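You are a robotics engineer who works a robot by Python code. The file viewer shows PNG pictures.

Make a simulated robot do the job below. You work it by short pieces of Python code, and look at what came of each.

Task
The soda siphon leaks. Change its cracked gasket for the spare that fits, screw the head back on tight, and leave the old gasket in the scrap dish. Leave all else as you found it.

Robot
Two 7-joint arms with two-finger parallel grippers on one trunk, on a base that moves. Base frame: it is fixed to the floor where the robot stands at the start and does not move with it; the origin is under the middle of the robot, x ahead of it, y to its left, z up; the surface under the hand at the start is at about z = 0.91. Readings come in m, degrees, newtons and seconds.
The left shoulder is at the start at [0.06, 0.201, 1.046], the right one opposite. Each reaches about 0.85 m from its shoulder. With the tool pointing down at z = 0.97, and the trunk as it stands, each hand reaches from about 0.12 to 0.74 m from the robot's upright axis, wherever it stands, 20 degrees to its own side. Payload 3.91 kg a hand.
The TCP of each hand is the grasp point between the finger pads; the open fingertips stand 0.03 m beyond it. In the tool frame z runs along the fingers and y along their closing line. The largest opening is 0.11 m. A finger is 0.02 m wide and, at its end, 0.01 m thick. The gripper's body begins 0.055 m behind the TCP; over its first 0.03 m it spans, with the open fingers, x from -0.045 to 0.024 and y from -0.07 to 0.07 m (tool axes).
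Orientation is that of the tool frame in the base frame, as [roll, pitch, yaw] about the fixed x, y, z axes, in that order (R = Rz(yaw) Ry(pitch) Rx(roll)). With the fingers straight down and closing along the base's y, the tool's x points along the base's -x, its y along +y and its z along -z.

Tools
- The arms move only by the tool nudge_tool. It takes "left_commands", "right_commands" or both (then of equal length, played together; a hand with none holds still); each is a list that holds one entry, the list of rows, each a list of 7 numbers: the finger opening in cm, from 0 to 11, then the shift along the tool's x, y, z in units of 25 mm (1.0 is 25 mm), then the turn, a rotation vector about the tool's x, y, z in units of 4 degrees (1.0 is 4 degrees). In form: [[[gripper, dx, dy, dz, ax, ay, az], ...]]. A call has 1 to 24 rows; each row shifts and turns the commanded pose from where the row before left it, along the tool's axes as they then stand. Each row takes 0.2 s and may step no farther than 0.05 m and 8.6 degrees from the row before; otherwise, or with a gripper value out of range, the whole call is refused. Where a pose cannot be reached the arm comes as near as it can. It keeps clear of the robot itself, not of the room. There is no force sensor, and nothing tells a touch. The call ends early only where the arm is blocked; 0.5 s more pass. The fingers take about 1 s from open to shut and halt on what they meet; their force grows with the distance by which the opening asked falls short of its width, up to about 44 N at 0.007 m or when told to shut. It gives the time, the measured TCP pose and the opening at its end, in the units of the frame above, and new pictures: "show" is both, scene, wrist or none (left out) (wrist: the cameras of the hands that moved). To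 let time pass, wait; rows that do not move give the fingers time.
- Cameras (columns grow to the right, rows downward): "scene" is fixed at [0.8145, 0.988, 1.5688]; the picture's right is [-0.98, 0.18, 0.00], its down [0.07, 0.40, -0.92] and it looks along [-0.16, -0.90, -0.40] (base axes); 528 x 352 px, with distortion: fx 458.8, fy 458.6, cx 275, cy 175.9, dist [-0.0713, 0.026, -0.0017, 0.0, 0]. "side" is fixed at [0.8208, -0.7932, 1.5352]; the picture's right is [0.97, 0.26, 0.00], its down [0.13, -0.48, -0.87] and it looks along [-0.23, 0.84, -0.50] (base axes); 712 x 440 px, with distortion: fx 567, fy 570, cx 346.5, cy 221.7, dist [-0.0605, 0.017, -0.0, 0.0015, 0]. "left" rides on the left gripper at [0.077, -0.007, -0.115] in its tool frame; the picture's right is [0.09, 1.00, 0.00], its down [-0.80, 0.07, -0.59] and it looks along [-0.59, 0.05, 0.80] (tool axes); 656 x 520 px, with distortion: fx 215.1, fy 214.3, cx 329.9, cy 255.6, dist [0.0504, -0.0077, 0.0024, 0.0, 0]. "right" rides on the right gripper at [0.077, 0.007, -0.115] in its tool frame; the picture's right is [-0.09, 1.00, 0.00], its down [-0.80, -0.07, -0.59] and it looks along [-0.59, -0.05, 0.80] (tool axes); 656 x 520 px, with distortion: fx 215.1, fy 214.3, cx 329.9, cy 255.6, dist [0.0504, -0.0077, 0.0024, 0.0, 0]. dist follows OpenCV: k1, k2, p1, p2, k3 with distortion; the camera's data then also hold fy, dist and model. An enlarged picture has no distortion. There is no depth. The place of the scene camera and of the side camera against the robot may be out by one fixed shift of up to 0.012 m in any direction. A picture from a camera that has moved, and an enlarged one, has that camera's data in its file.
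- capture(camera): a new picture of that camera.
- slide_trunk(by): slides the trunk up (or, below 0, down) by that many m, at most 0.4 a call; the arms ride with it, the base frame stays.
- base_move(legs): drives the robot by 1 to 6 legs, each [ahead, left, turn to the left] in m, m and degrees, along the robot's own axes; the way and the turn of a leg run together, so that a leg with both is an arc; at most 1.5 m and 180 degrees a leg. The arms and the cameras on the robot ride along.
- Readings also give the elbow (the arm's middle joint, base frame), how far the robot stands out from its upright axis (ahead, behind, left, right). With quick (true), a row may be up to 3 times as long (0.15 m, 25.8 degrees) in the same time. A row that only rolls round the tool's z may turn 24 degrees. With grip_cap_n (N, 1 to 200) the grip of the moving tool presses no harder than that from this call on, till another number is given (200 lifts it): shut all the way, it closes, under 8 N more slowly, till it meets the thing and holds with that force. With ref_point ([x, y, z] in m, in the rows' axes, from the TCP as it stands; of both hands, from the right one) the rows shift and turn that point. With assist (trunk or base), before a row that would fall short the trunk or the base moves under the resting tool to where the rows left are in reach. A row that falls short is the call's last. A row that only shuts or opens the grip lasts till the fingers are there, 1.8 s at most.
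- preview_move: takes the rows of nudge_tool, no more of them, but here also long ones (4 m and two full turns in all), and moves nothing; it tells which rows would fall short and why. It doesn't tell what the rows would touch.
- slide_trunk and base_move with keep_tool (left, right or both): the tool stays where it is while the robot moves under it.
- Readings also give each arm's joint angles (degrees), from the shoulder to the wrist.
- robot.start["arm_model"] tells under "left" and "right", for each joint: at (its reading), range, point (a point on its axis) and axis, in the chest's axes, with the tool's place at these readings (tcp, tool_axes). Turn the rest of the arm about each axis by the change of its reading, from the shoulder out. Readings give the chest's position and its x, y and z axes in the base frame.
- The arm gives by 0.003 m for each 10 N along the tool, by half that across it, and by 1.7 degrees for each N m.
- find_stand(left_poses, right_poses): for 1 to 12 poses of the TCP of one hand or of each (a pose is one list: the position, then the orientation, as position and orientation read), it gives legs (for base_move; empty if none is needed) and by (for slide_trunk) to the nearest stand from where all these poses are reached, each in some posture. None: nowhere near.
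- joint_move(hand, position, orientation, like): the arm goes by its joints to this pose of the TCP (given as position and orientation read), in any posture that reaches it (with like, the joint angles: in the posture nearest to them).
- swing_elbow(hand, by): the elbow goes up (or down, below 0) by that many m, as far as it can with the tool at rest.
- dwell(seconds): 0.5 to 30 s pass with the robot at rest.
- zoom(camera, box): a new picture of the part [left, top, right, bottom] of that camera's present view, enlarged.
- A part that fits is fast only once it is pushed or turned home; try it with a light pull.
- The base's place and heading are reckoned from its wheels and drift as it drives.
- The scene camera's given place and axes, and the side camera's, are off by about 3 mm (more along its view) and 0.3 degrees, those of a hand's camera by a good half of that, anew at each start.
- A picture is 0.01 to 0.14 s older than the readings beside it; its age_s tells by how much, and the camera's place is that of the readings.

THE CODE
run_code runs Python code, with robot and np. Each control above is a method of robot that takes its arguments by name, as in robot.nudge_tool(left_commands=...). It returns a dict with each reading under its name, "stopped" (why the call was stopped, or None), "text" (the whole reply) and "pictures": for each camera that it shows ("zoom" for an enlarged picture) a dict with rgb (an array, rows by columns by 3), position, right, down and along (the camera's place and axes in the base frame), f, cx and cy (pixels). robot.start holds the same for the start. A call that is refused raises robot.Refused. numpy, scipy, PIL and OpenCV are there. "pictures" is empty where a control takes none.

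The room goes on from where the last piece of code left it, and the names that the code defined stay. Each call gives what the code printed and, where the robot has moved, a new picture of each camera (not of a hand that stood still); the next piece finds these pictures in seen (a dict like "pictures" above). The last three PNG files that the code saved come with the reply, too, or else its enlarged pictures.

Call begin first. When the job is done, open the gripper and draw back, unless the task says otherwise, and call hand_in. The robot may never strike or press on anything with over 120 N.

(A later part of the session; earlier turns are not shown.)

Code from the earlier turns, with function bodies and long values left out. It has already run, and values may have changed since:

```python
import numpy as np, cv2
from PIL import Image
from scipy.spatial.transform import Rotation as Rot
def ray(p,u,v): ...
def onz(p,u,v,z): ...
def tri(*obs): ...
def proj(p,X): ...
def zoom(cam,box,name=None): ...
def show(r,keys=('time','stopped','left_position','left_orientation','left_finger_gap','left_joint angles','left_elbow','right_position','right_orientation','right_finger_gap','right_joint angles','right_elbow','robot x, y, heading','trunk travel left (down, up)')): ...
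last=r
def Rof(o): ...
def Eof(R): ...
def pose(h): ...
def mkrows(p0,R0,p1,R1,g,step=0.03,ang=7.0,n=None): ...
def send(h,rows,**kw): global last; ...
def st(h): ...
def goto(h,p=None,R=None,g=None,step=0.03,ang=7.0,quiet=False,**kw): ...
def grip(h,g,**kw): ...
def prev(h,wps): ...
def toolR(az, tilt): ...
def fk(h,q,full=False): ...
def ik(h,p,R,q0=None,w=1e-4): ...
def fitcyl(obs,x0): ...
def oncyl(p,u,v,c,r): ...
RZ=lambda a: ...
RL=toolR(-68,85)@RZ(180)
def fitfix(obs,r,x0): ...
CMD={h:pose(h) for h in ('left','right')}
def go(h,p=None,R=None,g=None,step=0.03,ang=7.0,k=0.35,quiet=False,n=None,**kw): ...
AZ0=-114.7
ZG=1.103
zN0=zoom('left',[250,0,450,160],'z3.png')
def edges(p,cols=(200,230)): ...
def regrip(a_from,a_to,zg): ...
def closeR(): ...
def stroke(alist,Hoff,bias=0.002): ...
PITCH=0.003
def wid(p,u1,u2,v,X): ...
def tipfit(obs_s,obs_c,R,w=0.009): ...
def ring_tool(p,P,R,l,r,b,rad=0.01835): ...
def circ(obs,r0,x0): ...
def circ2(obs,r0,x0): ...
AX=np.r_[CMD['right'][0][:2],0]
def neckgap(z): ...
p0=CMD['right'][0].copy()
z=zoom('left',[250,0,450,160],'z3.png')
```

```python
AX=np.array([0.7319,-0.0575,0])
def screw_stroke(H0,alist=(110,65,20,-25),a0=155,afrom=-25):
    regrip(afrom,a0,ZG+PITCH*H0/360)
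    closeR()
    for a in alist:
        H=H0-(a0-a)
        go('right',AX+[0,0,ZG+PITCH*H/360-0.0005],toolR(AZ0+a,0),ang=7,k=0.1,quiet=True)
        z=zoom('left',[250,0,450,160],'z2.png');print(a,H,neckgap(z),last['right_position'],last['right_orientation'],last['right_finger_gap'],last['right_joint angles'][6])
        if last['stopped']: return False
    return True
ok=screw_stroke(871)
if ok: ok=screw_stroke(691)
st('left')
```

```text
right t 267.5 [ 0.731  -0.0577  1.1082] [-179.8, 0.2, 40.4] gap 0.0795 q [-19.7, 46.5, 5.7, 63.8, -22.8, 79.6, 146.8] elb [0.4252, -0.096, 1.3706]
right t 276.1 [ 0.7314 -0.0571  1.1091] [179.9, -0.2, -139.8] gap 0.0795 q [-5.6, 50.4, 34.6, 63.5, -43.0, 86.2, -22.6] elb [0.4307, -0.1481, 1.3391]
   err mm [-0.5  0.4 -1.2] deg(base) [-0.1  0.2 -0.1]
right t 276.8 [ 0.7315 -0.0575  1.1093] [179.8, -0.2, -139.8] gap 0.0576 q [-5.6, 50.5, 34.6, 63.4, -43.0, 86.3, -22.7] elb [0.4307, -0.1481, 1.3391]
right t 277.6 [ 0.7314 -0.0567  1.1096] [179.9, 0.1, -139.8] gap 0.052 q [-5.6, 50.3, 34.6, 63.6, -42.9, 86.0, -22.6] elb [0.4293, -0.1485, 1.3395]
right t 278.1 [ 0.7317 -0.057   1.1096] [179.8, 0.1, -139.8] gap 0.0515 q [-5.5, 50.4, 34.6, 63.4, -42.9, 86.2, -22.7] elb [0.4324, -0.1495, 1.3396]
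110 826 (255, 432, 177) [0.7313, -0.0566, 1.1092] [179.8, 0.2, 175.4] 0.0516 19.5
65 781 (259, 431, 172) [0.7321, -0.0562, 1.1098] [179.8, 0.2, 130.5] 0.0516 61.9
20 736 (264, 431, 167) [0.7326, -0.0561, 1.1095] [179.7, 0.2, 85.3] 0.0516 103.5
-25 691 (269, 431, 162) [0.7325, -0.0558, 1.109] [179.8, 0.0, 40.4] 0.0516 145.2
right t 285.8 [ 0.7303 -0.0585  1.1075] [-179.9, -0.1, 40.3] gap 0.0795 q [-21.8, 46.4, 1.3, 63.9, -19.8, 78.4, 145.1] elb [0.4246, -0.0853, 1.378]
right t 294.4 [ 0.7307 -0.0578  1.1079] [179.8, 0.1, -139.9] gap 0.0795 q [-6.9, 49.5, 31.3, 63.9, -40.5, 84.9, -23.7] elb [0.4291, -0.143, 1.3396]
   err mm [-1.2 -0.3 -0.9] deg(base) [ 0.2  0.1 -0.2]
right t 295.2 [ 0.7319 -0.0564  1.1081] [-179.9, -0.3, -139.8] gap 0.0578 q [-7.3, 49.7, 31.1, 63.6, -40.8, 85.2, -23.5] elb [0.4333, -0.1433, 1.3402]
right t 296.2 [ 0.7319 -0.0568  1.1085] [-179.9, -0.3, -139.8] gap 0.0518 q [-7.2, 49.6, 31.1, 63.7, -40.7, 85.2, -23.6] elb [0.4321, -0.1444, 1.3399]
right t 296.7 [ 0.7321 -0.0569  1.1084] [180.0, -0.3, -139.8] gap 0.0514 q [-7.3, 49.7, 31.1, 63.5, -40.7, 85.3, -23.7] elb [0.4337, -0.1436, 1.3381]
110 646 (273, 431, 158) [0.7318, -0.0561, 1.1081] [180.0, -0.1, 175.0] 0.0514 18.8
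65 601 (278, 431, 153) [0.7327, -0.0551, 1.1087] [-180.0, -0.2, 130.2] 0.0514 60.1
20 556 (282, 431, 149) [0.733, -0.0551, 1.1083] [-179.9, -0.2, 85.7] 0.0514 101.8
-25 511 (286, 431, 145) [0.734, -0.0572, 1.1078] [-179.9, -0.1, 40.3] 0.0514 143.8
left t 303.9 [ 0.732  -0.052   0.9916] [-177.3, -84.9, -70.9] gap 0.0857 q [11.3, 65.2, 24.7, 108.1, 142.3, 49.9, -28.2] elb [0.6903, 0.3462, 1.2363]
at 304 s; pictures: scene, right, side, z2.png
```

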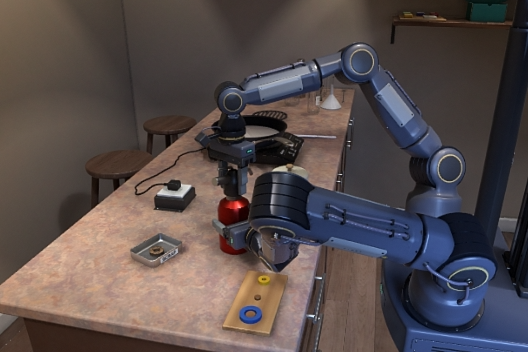

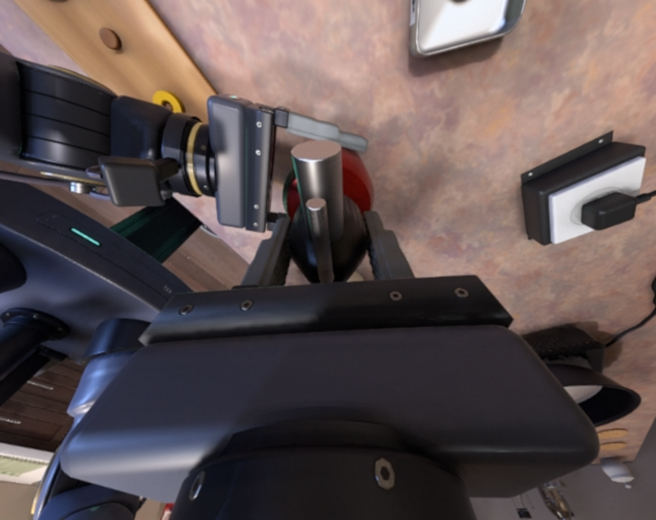

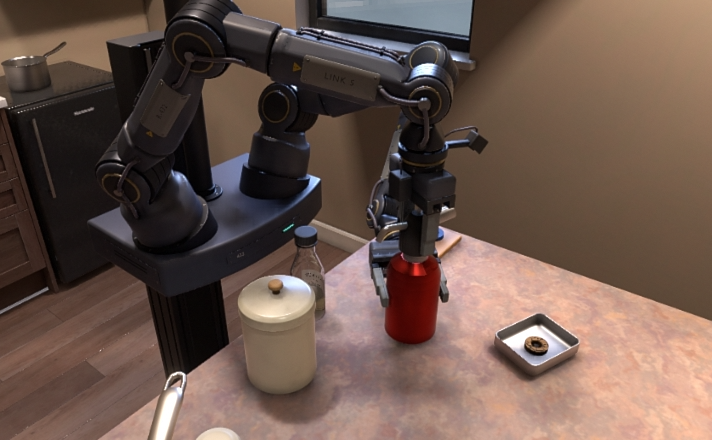

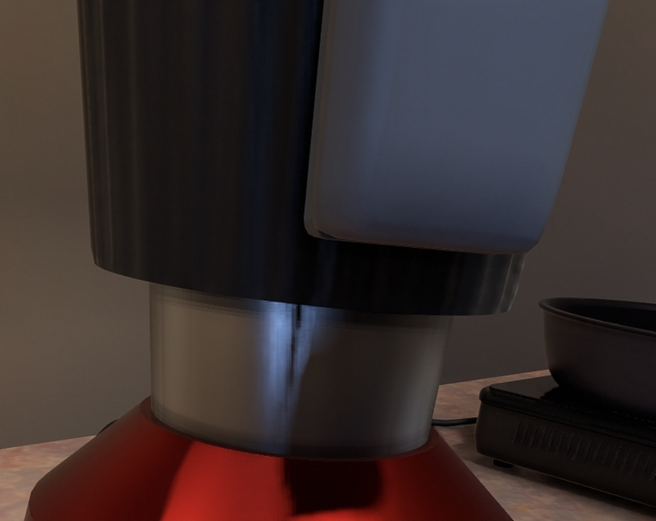

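```python
ok=screw_stroke(511)
if ok: ok=screw_stroke(331)
st('left')
```

```text
right t 304.8 [ 0.7322 -0.0564  1.1044] [180.0, 0.0, 40.2] gap 0.0795 q [-23.9, 46.5, -2.5, 64.1, -17.2, 77.6, 143.8] elb [0.4234, -0.0762, 1.3769]
right t 313.3 [ 0.7315 -0.0587  1.1084] [180.0, -0.2, -139.9] gap 0.0795 q [-8.2, 49.2, 28.6, 63.8, -38.9, 84.2, -24.5] elb [0.4283, -0.1396, 1.3497]
   err mm [-0.4 -1.2  1.1] deg(base) [-0.1  0.2 -0.2]
right t 314.1 [ 0.7317 -0.0586  1.1079] [-179.8, -0.1, -139.6] gap 0.0578 q [-8.2, 49.1, 28.6, 64.0, -39.0, 83.9, -24.7] elb [0.4281, -0.1404, 1.3501]
right t 315.3 [ 0.7316 -0.0583  1.1083] [-179.9, -0.1, -139.6] gap 0.0519 q [-8.2, 49.2, 28.6, 63.9, -38.9, 84.1, -24.8] elb [0.4298, -0.1371, 1.3467]
right t 315.8 [ 0.7317 -0.0584  1.1083] [-179.9, -0.2, -139.6] gap 0.0517 q [-8.2, 49.2, 28.6, 63.8, -38.9, 84.2, -24.8] elb [0.4298, -0.1371, 1.3467]
110 466 (291, 431, 140) [0.7314, -0.0554, 1.1066] [180.0, 0.1, 175.4] 0.0515 17.0
65 421 (295, 430, 135) [0.7325, -0.056, 1.1062] [-180.0, 0.0, 130.3] 0.0515 59.4
20 376 (299, 430, 131) [0.7328, -0.0557, 1.1075] [179.9, -0.1, 85.4] 0.0515 100.4
-25 331 (304, 431, 127) [0.7338, -0.0568, 1.1054] [180.0, -0.2, 40.3] 0.0515 142.1
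right t 323.8 [ 0.7317 -0.0571  1.103 ] [-179.9, -0.2, 40.2] gap 0.0794 q [-25.7, 46.7, -6.5, 64.3, -14.2, 76.7, 142.0] elb [0.4237, -0.0692, 1.3786]
right t 332.3 [ 0.7325 -0.0576  1.1055] [180.0, -0.1, -139.7] gap 0.0794 q [-10.0, 48.4, 24.3, 64.3, -35.9, 82.4, -26.2] elb [0.4318, -0.1333, 1.3491]
   err mm [ 0.6 -0.1 -0.3] deg(base) [-0.1  0.1  0. ]
right t 333.1 [ 0.7327 -0.0578  1.1057] [179.9, -0.1, -139.7] gap 0.0574 q [-10.0, 48.5, 24.3, 64.1, -35.9, 82.5, -26.3] elb [0.4281, -0.1337, 1.3528]
right t 334.1 [ 0.7312 -0.0573  1.1044] [-179.8, 0.3, -139.6] gap 0.0521 q [-10.0, 48.1, 24.3, 64.7, -35.9, 82.0, -26.1] elb [0.4289, -0.1307, 1.3524]
right t 334.6 [ 0.7312 -0.0574  1.1044] [-179.8, 0.3, -139.6] gap 0.0518 q [-10.0, 48.2, 24.3, 64.7, -35.9, 82.0, -26.1] elb [0.4289, -0.1307, 1.3524]
110 286 (308, 431, 123) [0.7323, -0.0573, 1.1048] [179.9, 0.1, 175.1] 0.0515 15.6
65 241 (312, 430, 118) [0.7314, -0.0557, 1.1042] [180.0, 0.0, 130.2] 0.0515 57.8
20 196 (316, 430, 114) [0.7337, -0.0552, 1.1042] [-179.9, -0.2, 85.1] 0.0515 98.9
-25 151 (320, 430, 110) [0.7338, -0.0556, 1.1039] [-179.9, -0.3, 40.1] 0.0515 139.6
left t 341.9 [ 0.7295 -0.0526  0.9913] [-171.8, -85.0, -76.4] gap 0.0857 q [11.2, 65.2, 24.6, 108.1, 142.3, 50.1, -28.6] elb [0.6876, 0.3465, 1.2373]
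at 342 s; pictures: scene, left, side, z2.png
```

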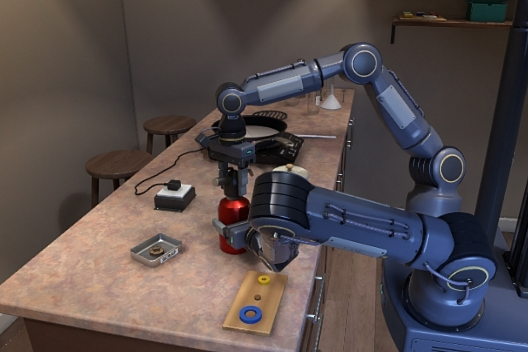

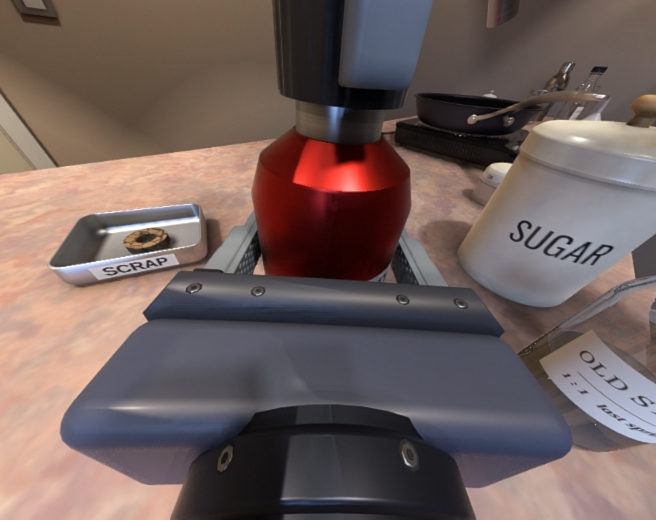

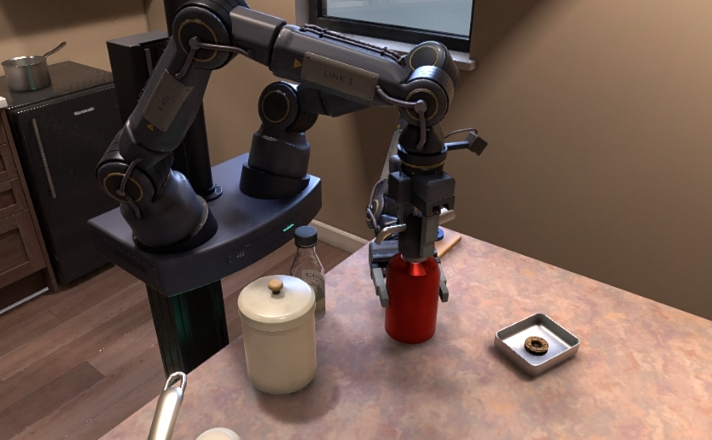

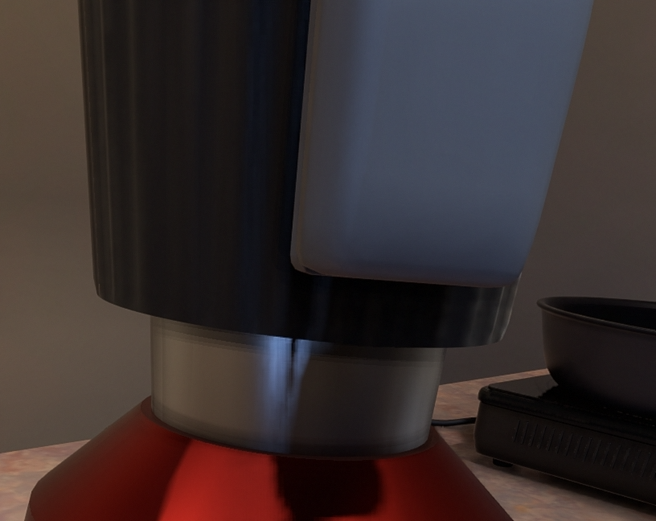

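```python
regrip(-25,155,ZG+PITCH*151/360)
closeR()
def labelx():
    z=zoom('left',[335,250,405,295]);im=z['rgb'].astype(int)
    m=(im[:,:,1]>0.7*im[:,:,0])&(im.min(2)>60)
    return z
tiles=[]
def tstep(a,H0=151,a0=155,k=0.0):
    H=H0-(a0-a)
    R=toolR(AZ0+a,0)
    go('right',AX+[0,0,ZG+PITCH*H/360-0.0005],R,ang=4 if H<40 else 7,k=k,quiet=True)
    z=zoom('left',[250,0,450,160]);e=Rot.from_matrix(pose('right')[1]@R.T).as_rotvec(degrees=True);el=Rot.from_matrix(pose('left')[1]@RL.T).as_rotvec(degrees=True)
    print(a,H,neckgap(z),last['right_position'],'lag',np.round(e,1),'left',np.round(el,1),last['right_finger_gap'],last['left_finger_gap'],last['right_joint angles'][6],last['stopped'])
    t=np.vstack([cv2.resize(zoom('right',[285,105,375,245])['rgb'],(328,260)),cv2.resize(labelx()['rgb'],(328,260))])
    cv2.putText(t,str(a),(5,20),0,0.7,(255,255,0),2);tiles.append(t)
for a in (110,65,35,20,10): tstep(a,k=0.1 if a>30 else 0)
Image.fromarray(np.hstack(tiles)).save('z1.png')
```

```text
right t 342.6 [ 0.7318 -0.0585  1.1034] [179.8, 0.1, 40.0] gap 0.0793 q [-28.1, 46.9, -10.8, 64.6, -11.4, 76.3, 140.6] elb [0.425, -0.0597, 1.3834]
right t 351.1 [ 0.7315 -0.0584  1.1035] [-180.0, 0.1, -139.8] gap 0.0793 q [-12.3, 47.6, 19.4, 64.5, -32.4, 81.0, -27.9] elb [0.4265, -0.1246, 1.3577]
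   err mm [-0.4 -0.9 -0.8] deg(base) [ 0.1 -0.1 -0.1]
right t 351.9 [ 0.7317 -0.0586  1.1038] [179.9, 0.0, -139.8] gap 0.0575 q [-12.3, 47.7, 19.4, 64.3, -32.4, 81.1, -28.0] elb [0.4271, -0.1231, 1.3598]
right t 353.3 [ 0.7312 -0.0579  1.1031] [180.0, 0.3, -139.8] gap 0.0518 q [-12.3, 47.6, 19.4, 64.7, -32.3, 80.8, -27.9] elb [0.4257, -0.1221, 1.3596]
right t 353.8 [ 0.7302 -0.0569  1.1024] [180.0, 0.3, -139.8] gap 0.0517 q [-12.3, 47.6, 19.4, 64.6, -32.3, 80.8, -27.9] elb [0.4257, -0.1221, 1.3596]
110 106 (324, 429, 105) [0.731, -0.0561, 1.1019] lag [ 0.2 -0.2  0.2] left [ 0.  -0.1 -0. ] 0.0517 0.0857 14.1 None
65 61 (328, 429, 101) [0.7331, -0.0558, 1.1038] lag [ 0.3 -0.2 -0.2] left [ 0.3 -0.1 -0.1] 0.0517 0.0857 55.8 None
35 31 (331, 429, 98) [0.7335, -0.0558, 1.1037] lag [ 0.3 -0.3  0.2] left [ 0.3 -0.3 -0. ] 0.0517 0.0857 82.8 None
20 16 (332, 429, 97) [0.7327, -0.0551, 1.1036] lag [ 0.2 -0.2  0.2] left [ 0.3 -0.3 -0.2] 0.0517 0.0857 97.0 None
10 6 (333, 429, 96) [0.7326, -0.0546, 1.1034] lag [-0.1 -0.3 -0.2] left [ 0.1 -0.5 -0.2] 0.0517 0.0857 106.6 None
at 362 s; pictures: scene, right, side, z1.png
```

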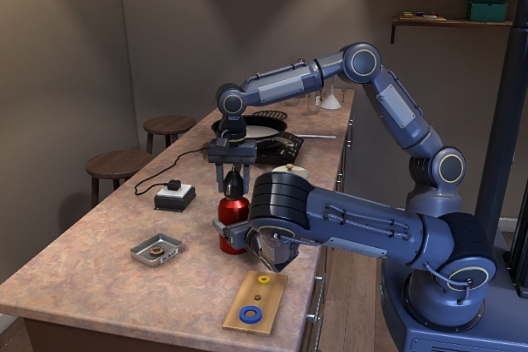

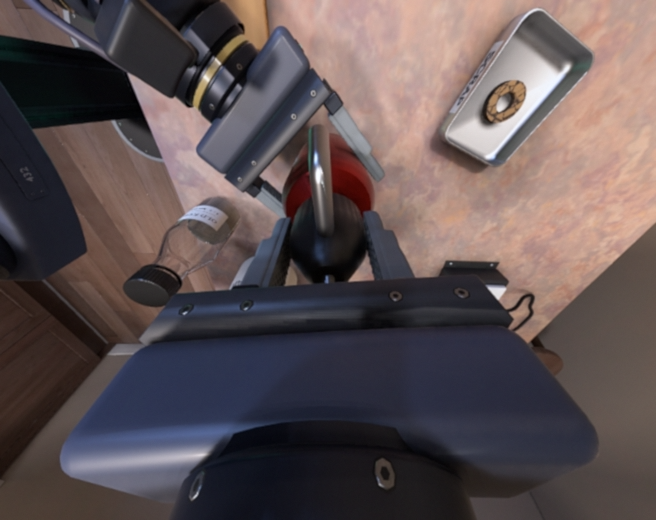

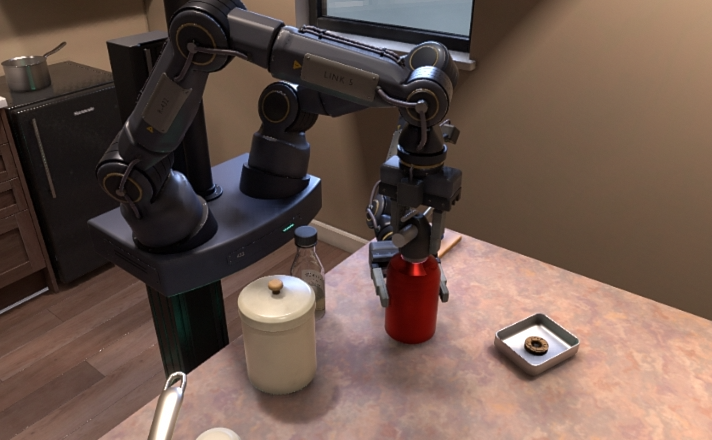

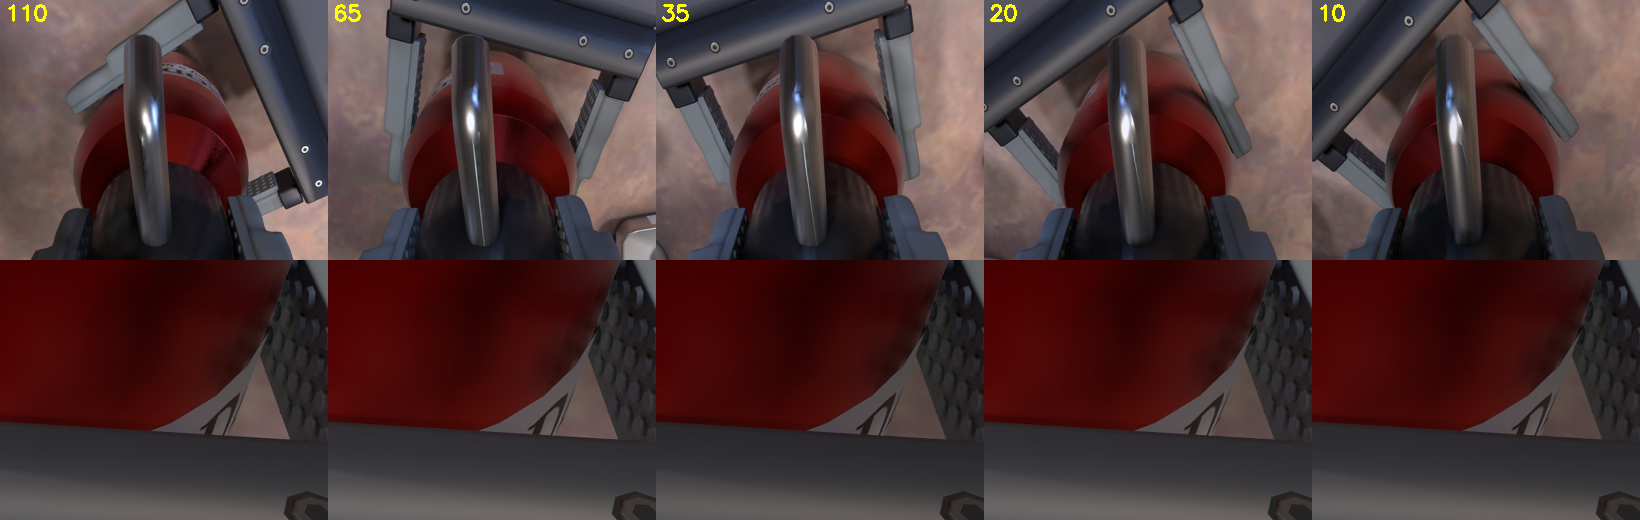

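```python
CMD['right']=(CMD['right'][0]+[0.0005,0.0015,0],CMD['right'][1])
tiles=[]
for a in (5,0,-5,-10): 
    tstep(a)
    if last['stopped']: break
Image.fromarray(np.hstack(tiles)).save('z1.png')
```

```text
5 1 (333, 429, 96) [0.7325, -0.0551, 1.1035] lag [-0.  -0.3  0.1] left [ 0.2 -0.5 -0.3] 0.0517 0.0857 110.7 None
0 -4 (334, 429, 95) [0.7325, -0.0555, 1.1035] lag [ 0.3 -0.3  0.2] left [ 0.3 -0.6 -0.3] 0.0517 0.0857 115.2 None
-5 -9 (334, 429, 95) [0.7333, -0.0559, 1.1016] lag [ 0.2 -0.4  0.2] left [ 0.3 -0.6 -0.2] 0.0517 0.0857 119.6 None
-10 -14 (335, 429, 94) [0.7335, -0.0558, 1.1015] lag [ 0.1 -0.3  0.3] left [ 0.3 -0.6 -0.3] 0.0517 0.0857 124.0 None
at 364 s; pictures: scene, right, side, z1.png
```

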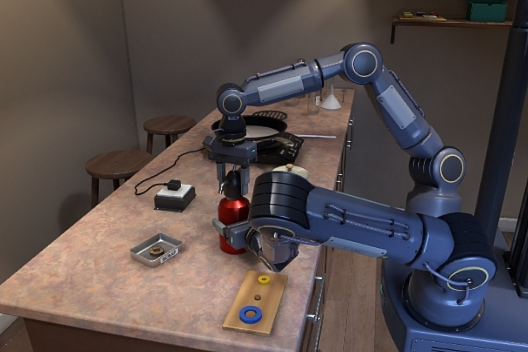

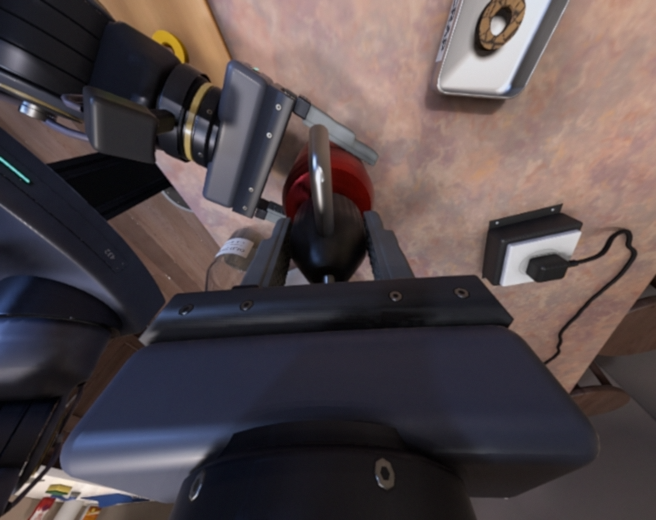

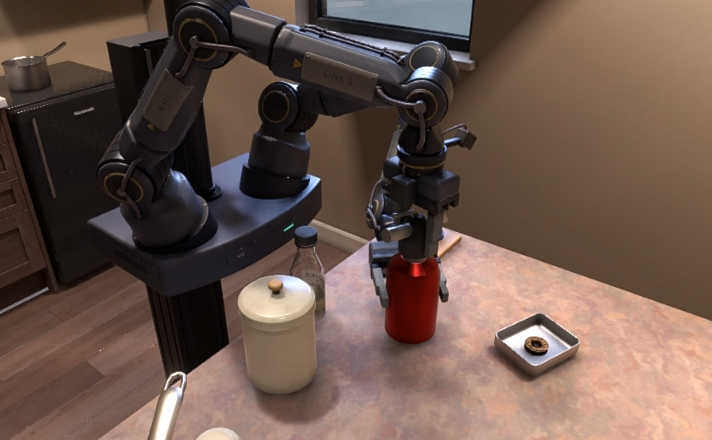

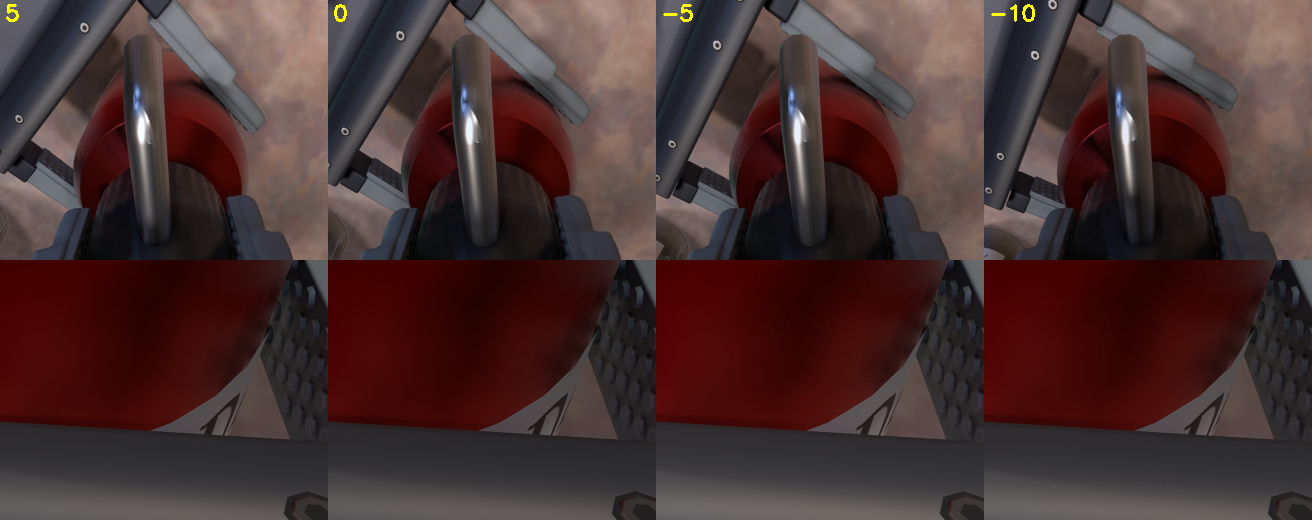

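```python
tiles=[]
for a in (-17,-24,-31,-38,-45): 
    tstep(a)
    lag=Rot.from_matrix(pose('right')[1]@toolR(AZ0+a,0).T).as_rotvec(degrees=True)[2]
    if last['stopped'] or lag>1.5: break
Image.fromarray(np.hstack(tiles)).save('z1.png')
```

```text
-17 -21 (336, 430, 94) [0.7336, -0.0563, 1.1015] lag [ 0.2 -0.2  0.3] left [ 0.2 -0.7 -0.2] 0.0517 0.0857 130.3 None
-24 -28 (336, 430, 94) [0.7327, -0.0551, 1.1033] lag [ 0.3 -0.3  0.1] left [ 0.2 -0.6 -0.2] 0.0517 0.0857 136.8 None
-31 -35 (337, 430, 93) [0.733, -0.0552, 1.1037] lag [ 0.3 -0.6  0.1] left [ 0.3 -0.9 -0.4] 0.0517 0.0857 143.1 None
-38 -42 (337, 430, 93) [0.7335, -0.0551, 1.1036] lag [ 0.1 -0.4  0.1] left [ 0.1 -0.8 -0.2] 0.0517 0.0857 149.4 None
-45 -49 (338, 430, 92) [0.7335, -0.0555, 1.1036] lag [ 0.3 -0.4  0.2] left [ 0.2 -0.8 -0.2] 0.0517 0.0857 155.6 None
at 368 s; pictures: scene, right, side, z1.png
```

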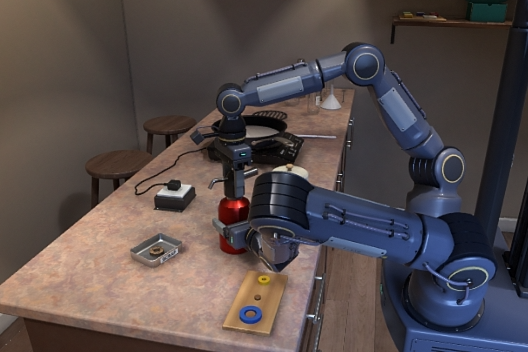

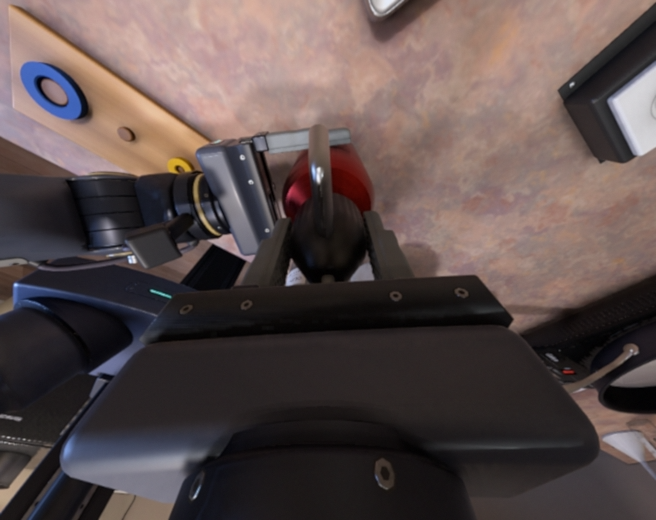

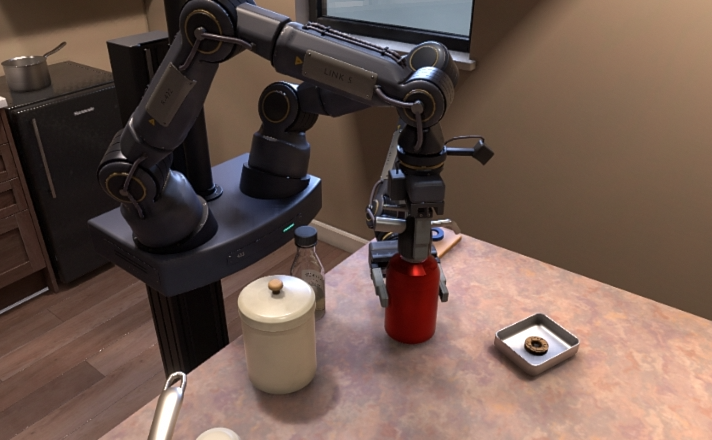

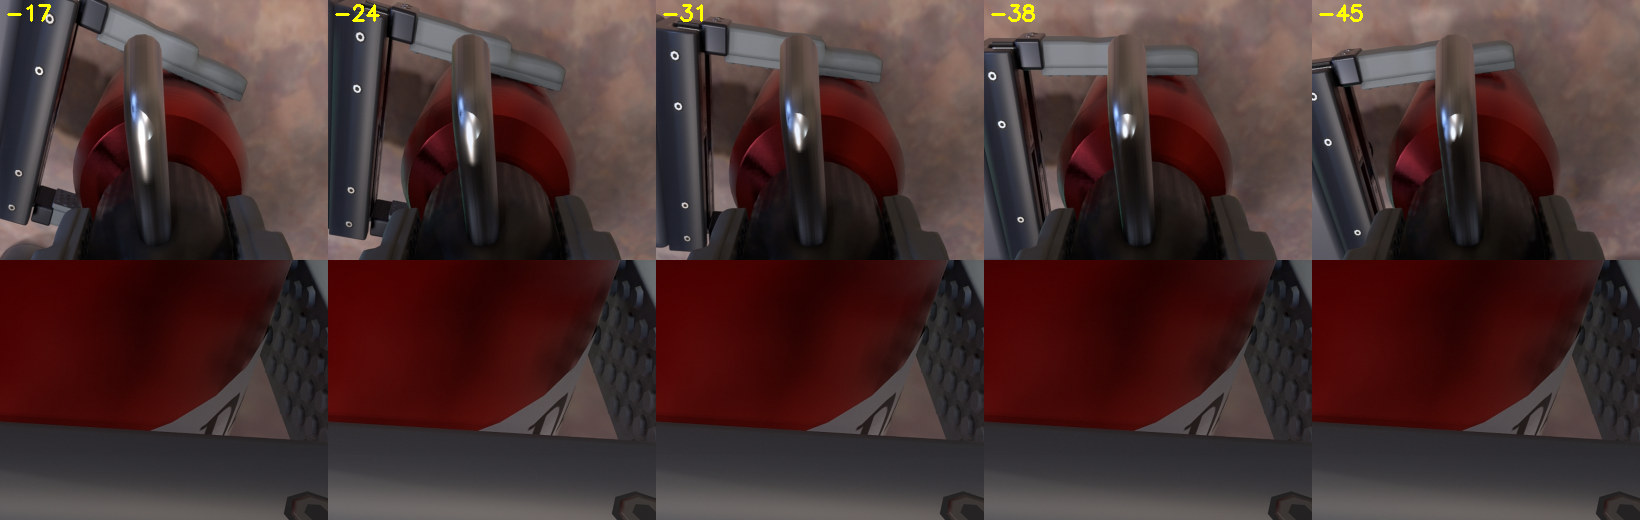

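```python
regrip(-45,135,ZG-0.0004)
closeR()
tiles=[]
for a in range(125,30,-10): 
    tstep(a,H0=-49,a0=135,k=0.1)
    lag=Rot.from_matrix(pose('right')[1]@toolR(AZ0+a,0).T).as_rotvec(degrees=True)[2]
    if last['stopped'] or lag>0.9: break
Image.fromarray(np.hstack(tiles[-5:])).save('z1.png')
```

```text
right t 368.6 [ 0.7315 -0.0592  1.1029] [179.7, -0.2, 20.3] gap 0.0795 q [-33.7, 47.6, -21.6, 65.1, -3.7, 75.2, 155.7] elb [0.4242, -0.0367, 1.386]
right t 377.5 [ 0.7325 -0.0573  1.1031] [-179.9, -0.5, -159.9] gap 0.0795 q [-17.1, 47.2, 10.6, 64.0, -26.6, 79.8, -10.8] elb [0.4266, -0.1058, 1.368]
   err mm [0.6 0.2 0.5] deg(base) [-0.3  0.4 -0.2]
right t 378.2 [ 0.7326 -0.0574  1.1035] [-179.9, -0.5, -159.9] gap 0.0574 q [-17.1, 47.3, 10.6, 63.8, -26.6, 80.0, -10.9] elb [0.4266, -0.1058, 1.368]
right t 379.2 [ 0.7331 -0.058   1.1021] [-179.7, -0.2, -160.0] gap 0.0519 q [-17.1, 47.0, 10.6, 64.5, -26.7, 79.2, -10.7] elb [0.4278, -0.1067, 1.3672]
right t 379.7 [ 0.7331 -0.058   1.1021] [-179.6, -0.2, -160.0] gap 0.0515 q [-17.1, 47.0, 10.6, 64.5, -26.7, 79.2, -10.7] elb [0.4263, -0.1037, 1.3685]
125 -59 (339, 430, 91) [0.7329, -0.058, 1.1021] lag [-0.2  0.1  0. ] left [-0.  -0.2 -0.2] 0.0515 0.0857 -1.6 None
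115 -69 (340, 430, 90) [0.733, -0.0583, 1.1021] lag [-0.1 -0.   0.2] left [ 0.1 -0.2 -0.1] 0.0515 0.0857 7.2 None
105 -79 (341, 430, 89) [0.7331, -0.0578, 1.102] lag [-0.3  0.1  0.6] left [-0.  -0.2 -0. ] 0.0515 0.0857 16.2 None
95 -89 (341, 429, 88) [0.733, -0.0578, 1.1019] lag [-0.1  0.1  0.5] left [-0.  -0.3 -0.3] 0.0515 0.0857 26.0 None
85 -99 (342, 428, 86) [0.7333, -0.0575, 1.1019] lag [-0.2  0.3  0.8] left [ 0.1 -0.2 -0.3] 0.0515 0.0857 35.0 None
75 -109 (342, 428, 86) [0.7327, -0.0575, 1.1019] lag [0.1 0.1 0.8] left [-0.1 -0.4 -1. ] 0.0515 0.0857 44.1 None
65 -119 (343, 428, 85) [0.7331, -0.0576, 1.1019] lag [0.1 0.2 1.1] left [ 0.1 -0.3 -1.1] 0.0515 0.0857 52.9 None
at 386 s; pictures: scene, right, left, side, z1.png
```

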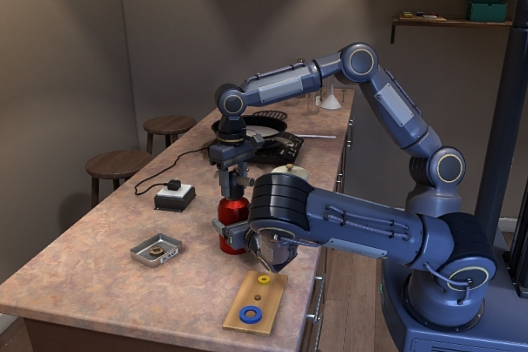

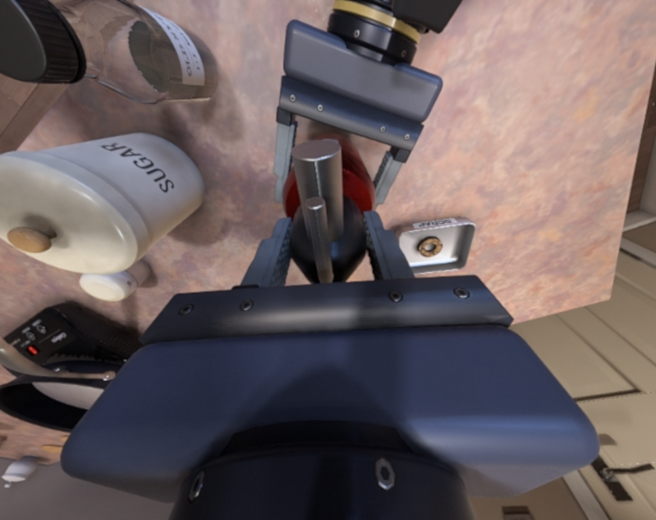

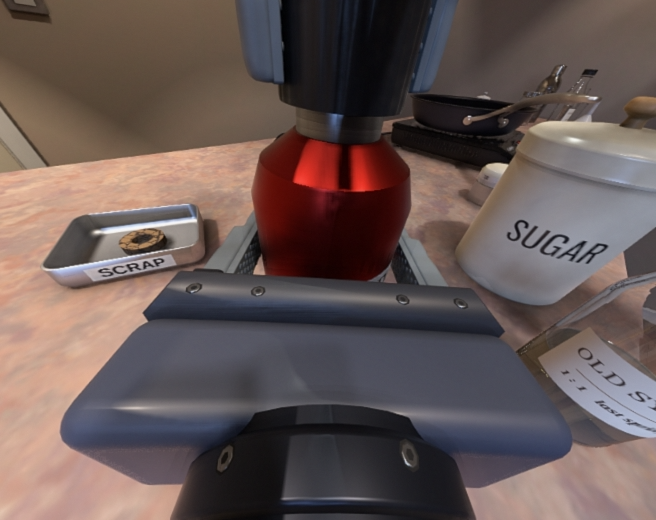

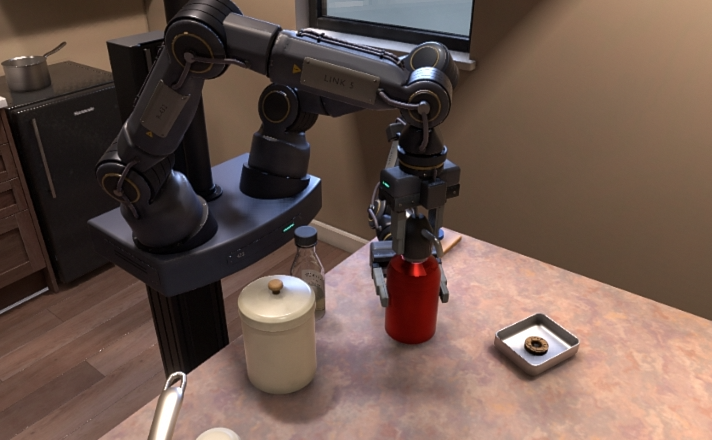

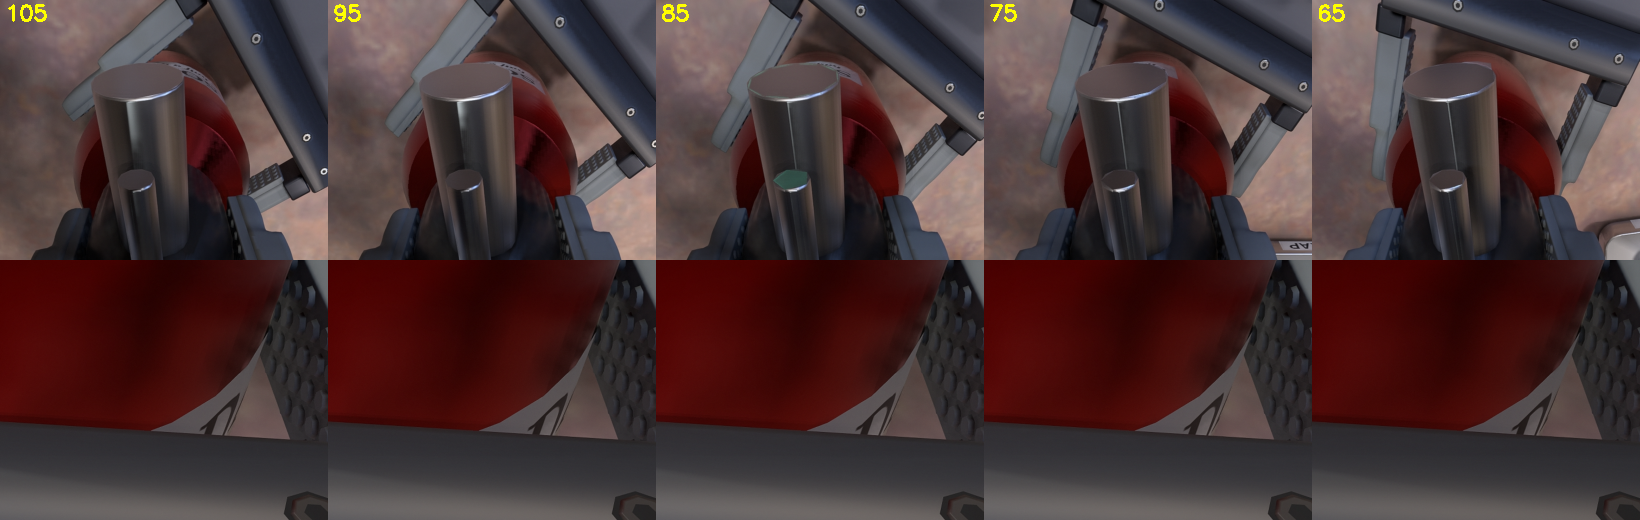

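```python
tiles=[]
for a in range(57,20,-8): 
    tstep(a,H0=-49,a0=135,k=0.0)
    lag=Rot.from_matrix(pose('right')[1]@toolR(AZ0+a,0).T).as_rotvec(degrees=True)[2]
    if last['stopped'] or lag>2.2: break
Image.fromarray(np.hstack(tiles[-5:])).save('z1.png')
```

```text
57 -127 (343, 429, 86) [0.7333, -0.0578, 1.1018] lag [0.  0.1 1.4] left [ 0.1 -0.3 -1.5] 0.0515 0.0857 59.8 None
49 -135 (344, 430, 86) [0.7333, -0.0548, 1.1019] lag [0.1 0.  1.1] left [ 0.  -0.1 -1.5] 0.0515 0.0857 67.5 None
41 -143 (343, 429, 86) [0.7332, -0.0549, 1.102] lag [0.1 0.  0.6] left [ 0.1 -0.  -1. ] 0.0508 0.0857 75.2 None
33 -151 (343, 430, 87) [0.7312, -0.0556, 1.102] lag [ 0.1 -0.2  1.7] left [ 0.1 -0.2 -1.8] 0.0508 0.0857 81.4 None
25 -159 (339, 423, 84) [0.7307, -0.0587, 1.102] lag [0.2 0.1 1.8] left [-0.   0.  -1.8] 0.0508 0.0856 88.5 None
at 391 s; pictures: scene, right, left, side, z1.png
```

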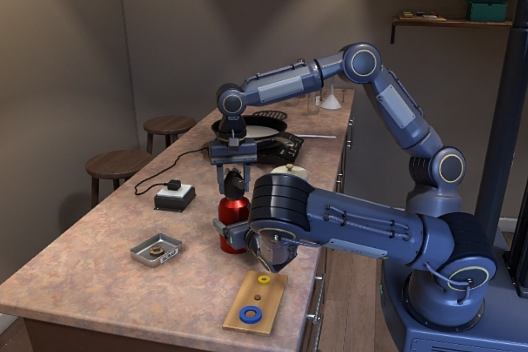

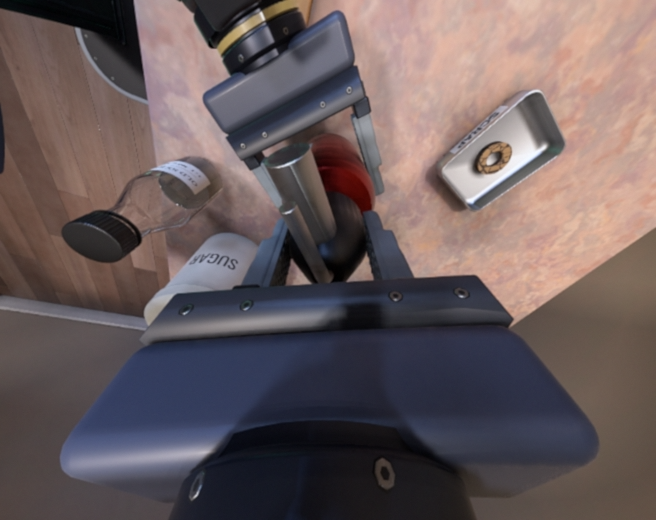

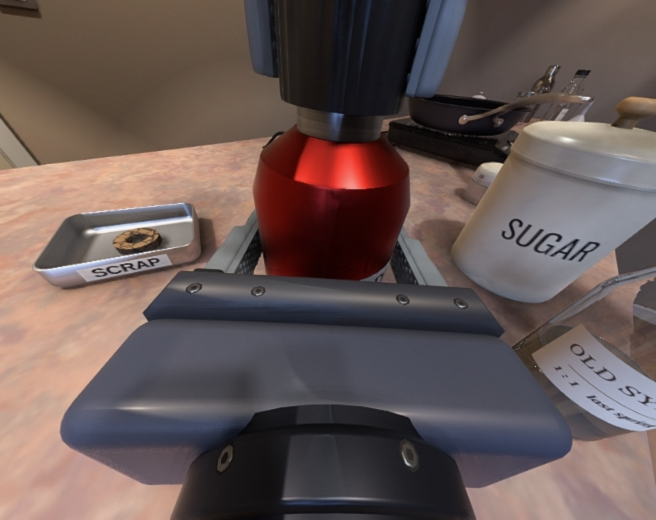

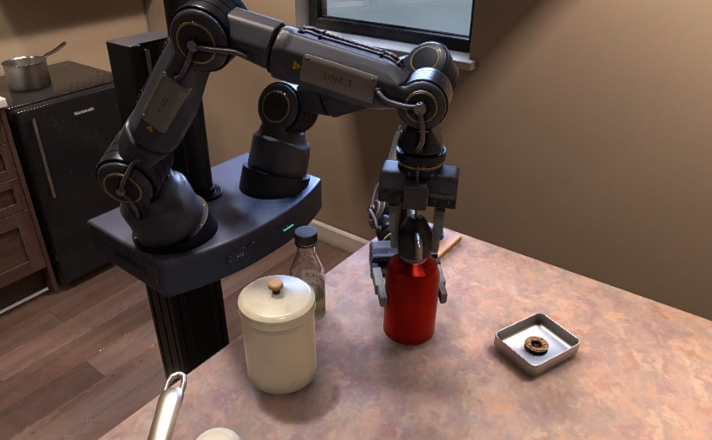

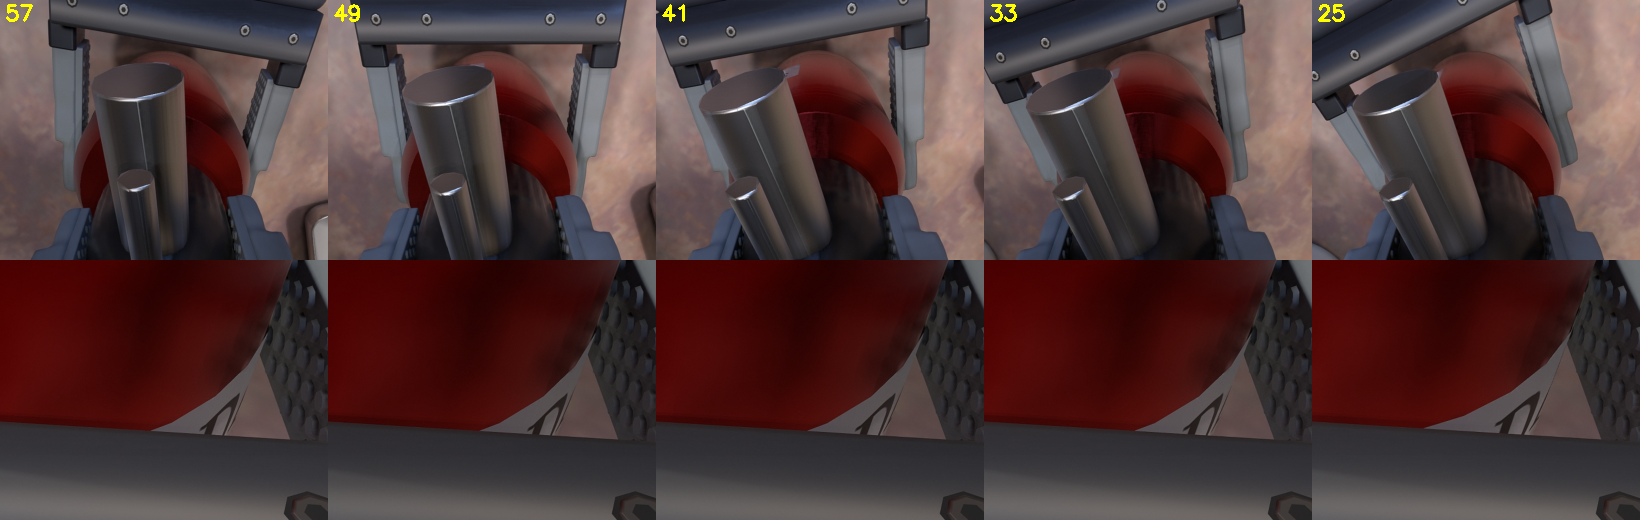

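```python
go('right',CMD['right'][0],toolR(AZ0+28,0),ang=2,k=0)
grip('right',8.5)
go('right',AX+[0,0,1.2],toolR(AZ0+28,0),step=0.02,k=0.6)
st('left')
zt1=zoom('right',[270,110,390,260],'z1.png')
z=zoom('left',[250,0,450,160],'z2.png');print(neckgap(z))
zl1=zoom('left',[335,250,405,295],'z3.png')
```

```text
right t 391.6 [ 0.7312 -0.0582  1.102 ] [-179.9, -0.2, 93.1] gap 0.0508 q [-27.8, 46.9, -10.5, 64.5, -11.3, 76.3, 87.5] elb [0.4251, -0.0581, 1.383]
   err mm [-0.7 -0.7  0.8] deg(base) [ 0.2  0.1 -0.2]
right t 392.5 [ 0.7311 -0.0579  1.1019] [-179.9, -0.2, 93.1] gap 0.0848 q [-27.8, 46.8, -10.5, 64.6, -11.3, 76.3, 87.5] elb [0.4257, -0.0602, 1.3811]
right t 393.9 [ 0.7314 -0.0564  1.2025] [-179.9, -0.2, 93.1] gap 0.0848 q [-30.2, 45.4, -10.5, 49.4, -10.9, 93.2, 86.3] elb [0.4152, -0.0545, 1.391]
   err mm [-0.5  1.1  2.5] deg(base) [ 0.2  0.1 -0.2]
left t 393.9 [ 0.73   -0.0528  0.9917] [179.4, -84.9, -67.6] gap 0.0855 q [11.4, 65.3, 24.8, 108.2, 142.1, 49.9, -27.9] elb [0.688, 0.349, 1.2363]
(340, 423, 83)
at 394 s; pictures: scene, right, side, z1.png, z2.png, z3.png
```

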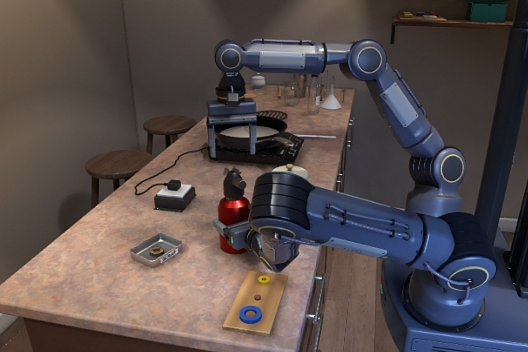

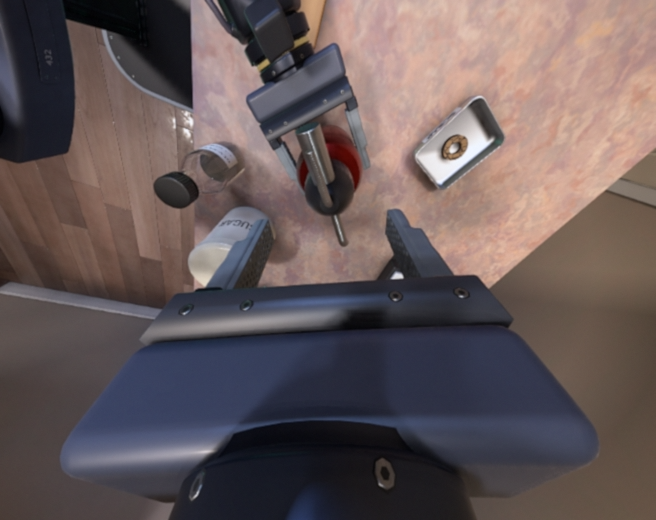

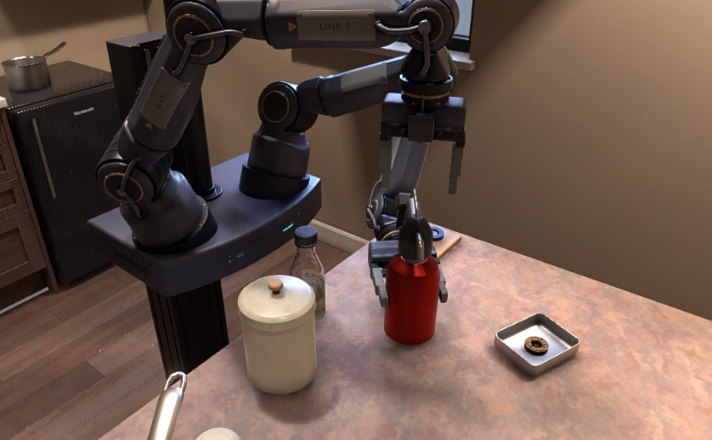

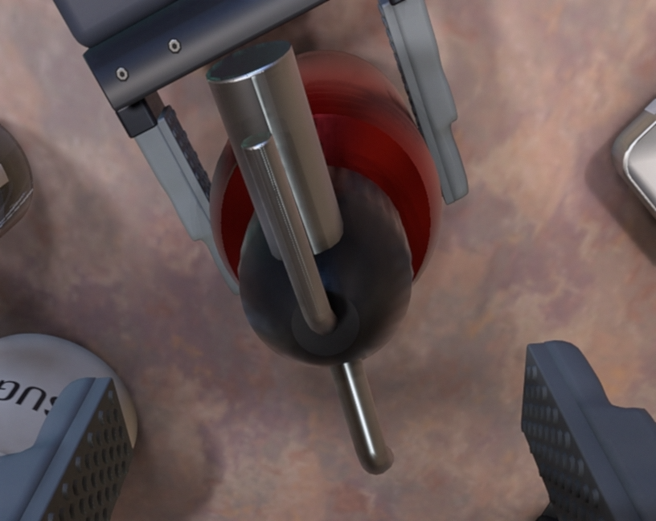

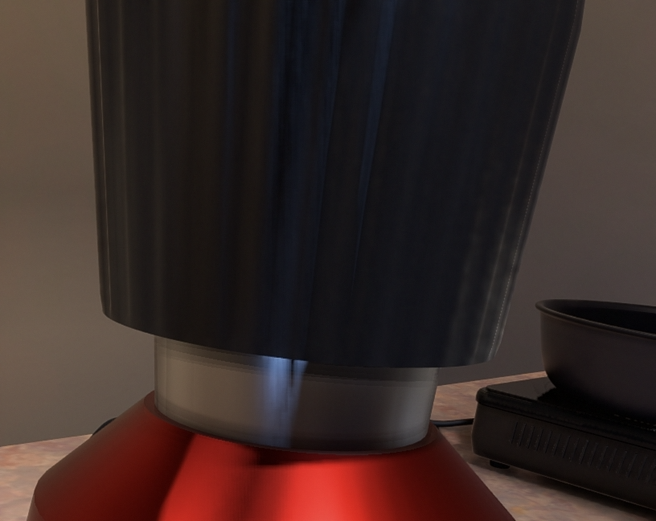

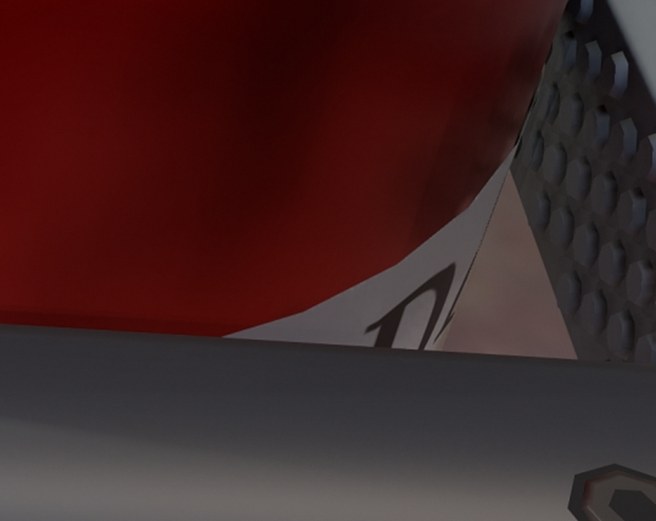

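```python
top=onz(zt1,325,324,1.128);lev=onz(zt1,258,143,1.148);sp=onz(zt1,377,458,1.10);print(top,lev,sp)
azs=np.degrees(np.arctan2(*(sp-lev)[[1,0]]));print('spout az',azs)
a_now=azs-AZ0;print(a_now)
AX=np.array([0.7318,-0.0590,0])
go('right',AX+[0,0,1.2],toolR(AZ0+a_now,0),k=0.5)
zt2=zoom('right',[270,110,390,260],'z1.png')
go('right',AX+[0,0,1.125],step=0.02,quiet=True)
go('right',AX+[0,0,1.1015],step=0.008)
zoom('right',[270,110,390,290],'z2.png')
```

```text
[ 0.7288 -0.0608  1.128 ] [ 0.7167 -0.0127  1.148 ] [ 0.7444 -0.1214  1.1   ]
spout az -75.70368464630846
38.99631535369154
right t 394.7 [ 0.7314 -0.0589  1.1996] [179.6, 0.2, 104.0] gap 0.0848 q [-29.2, 45.1, -8.7, 50.1, -12.5, 92.6, 75.9] elb [0.4159, -0.0593, 1.3908]
   err mm [-0.4  0.1 -0.4] deg(base) [-0.1 -0.4 -0.3]
right t 397.0 [ 0.731  -0.0598  1.1009] [179.6, 0.1, 103.9] gap 0.0848 q [-27.1, 46.6, -9.3, 65.2, -12.5, 75.5, 77.3] elb [0.4252, -0.0636, 1.3799]
   err mm [-0.8 -0.8 -0.6] deg(base) [ 0.  -0.1 -0.2]
at 397 s; pictures: scene, right, side, z1.png, z2.png
```

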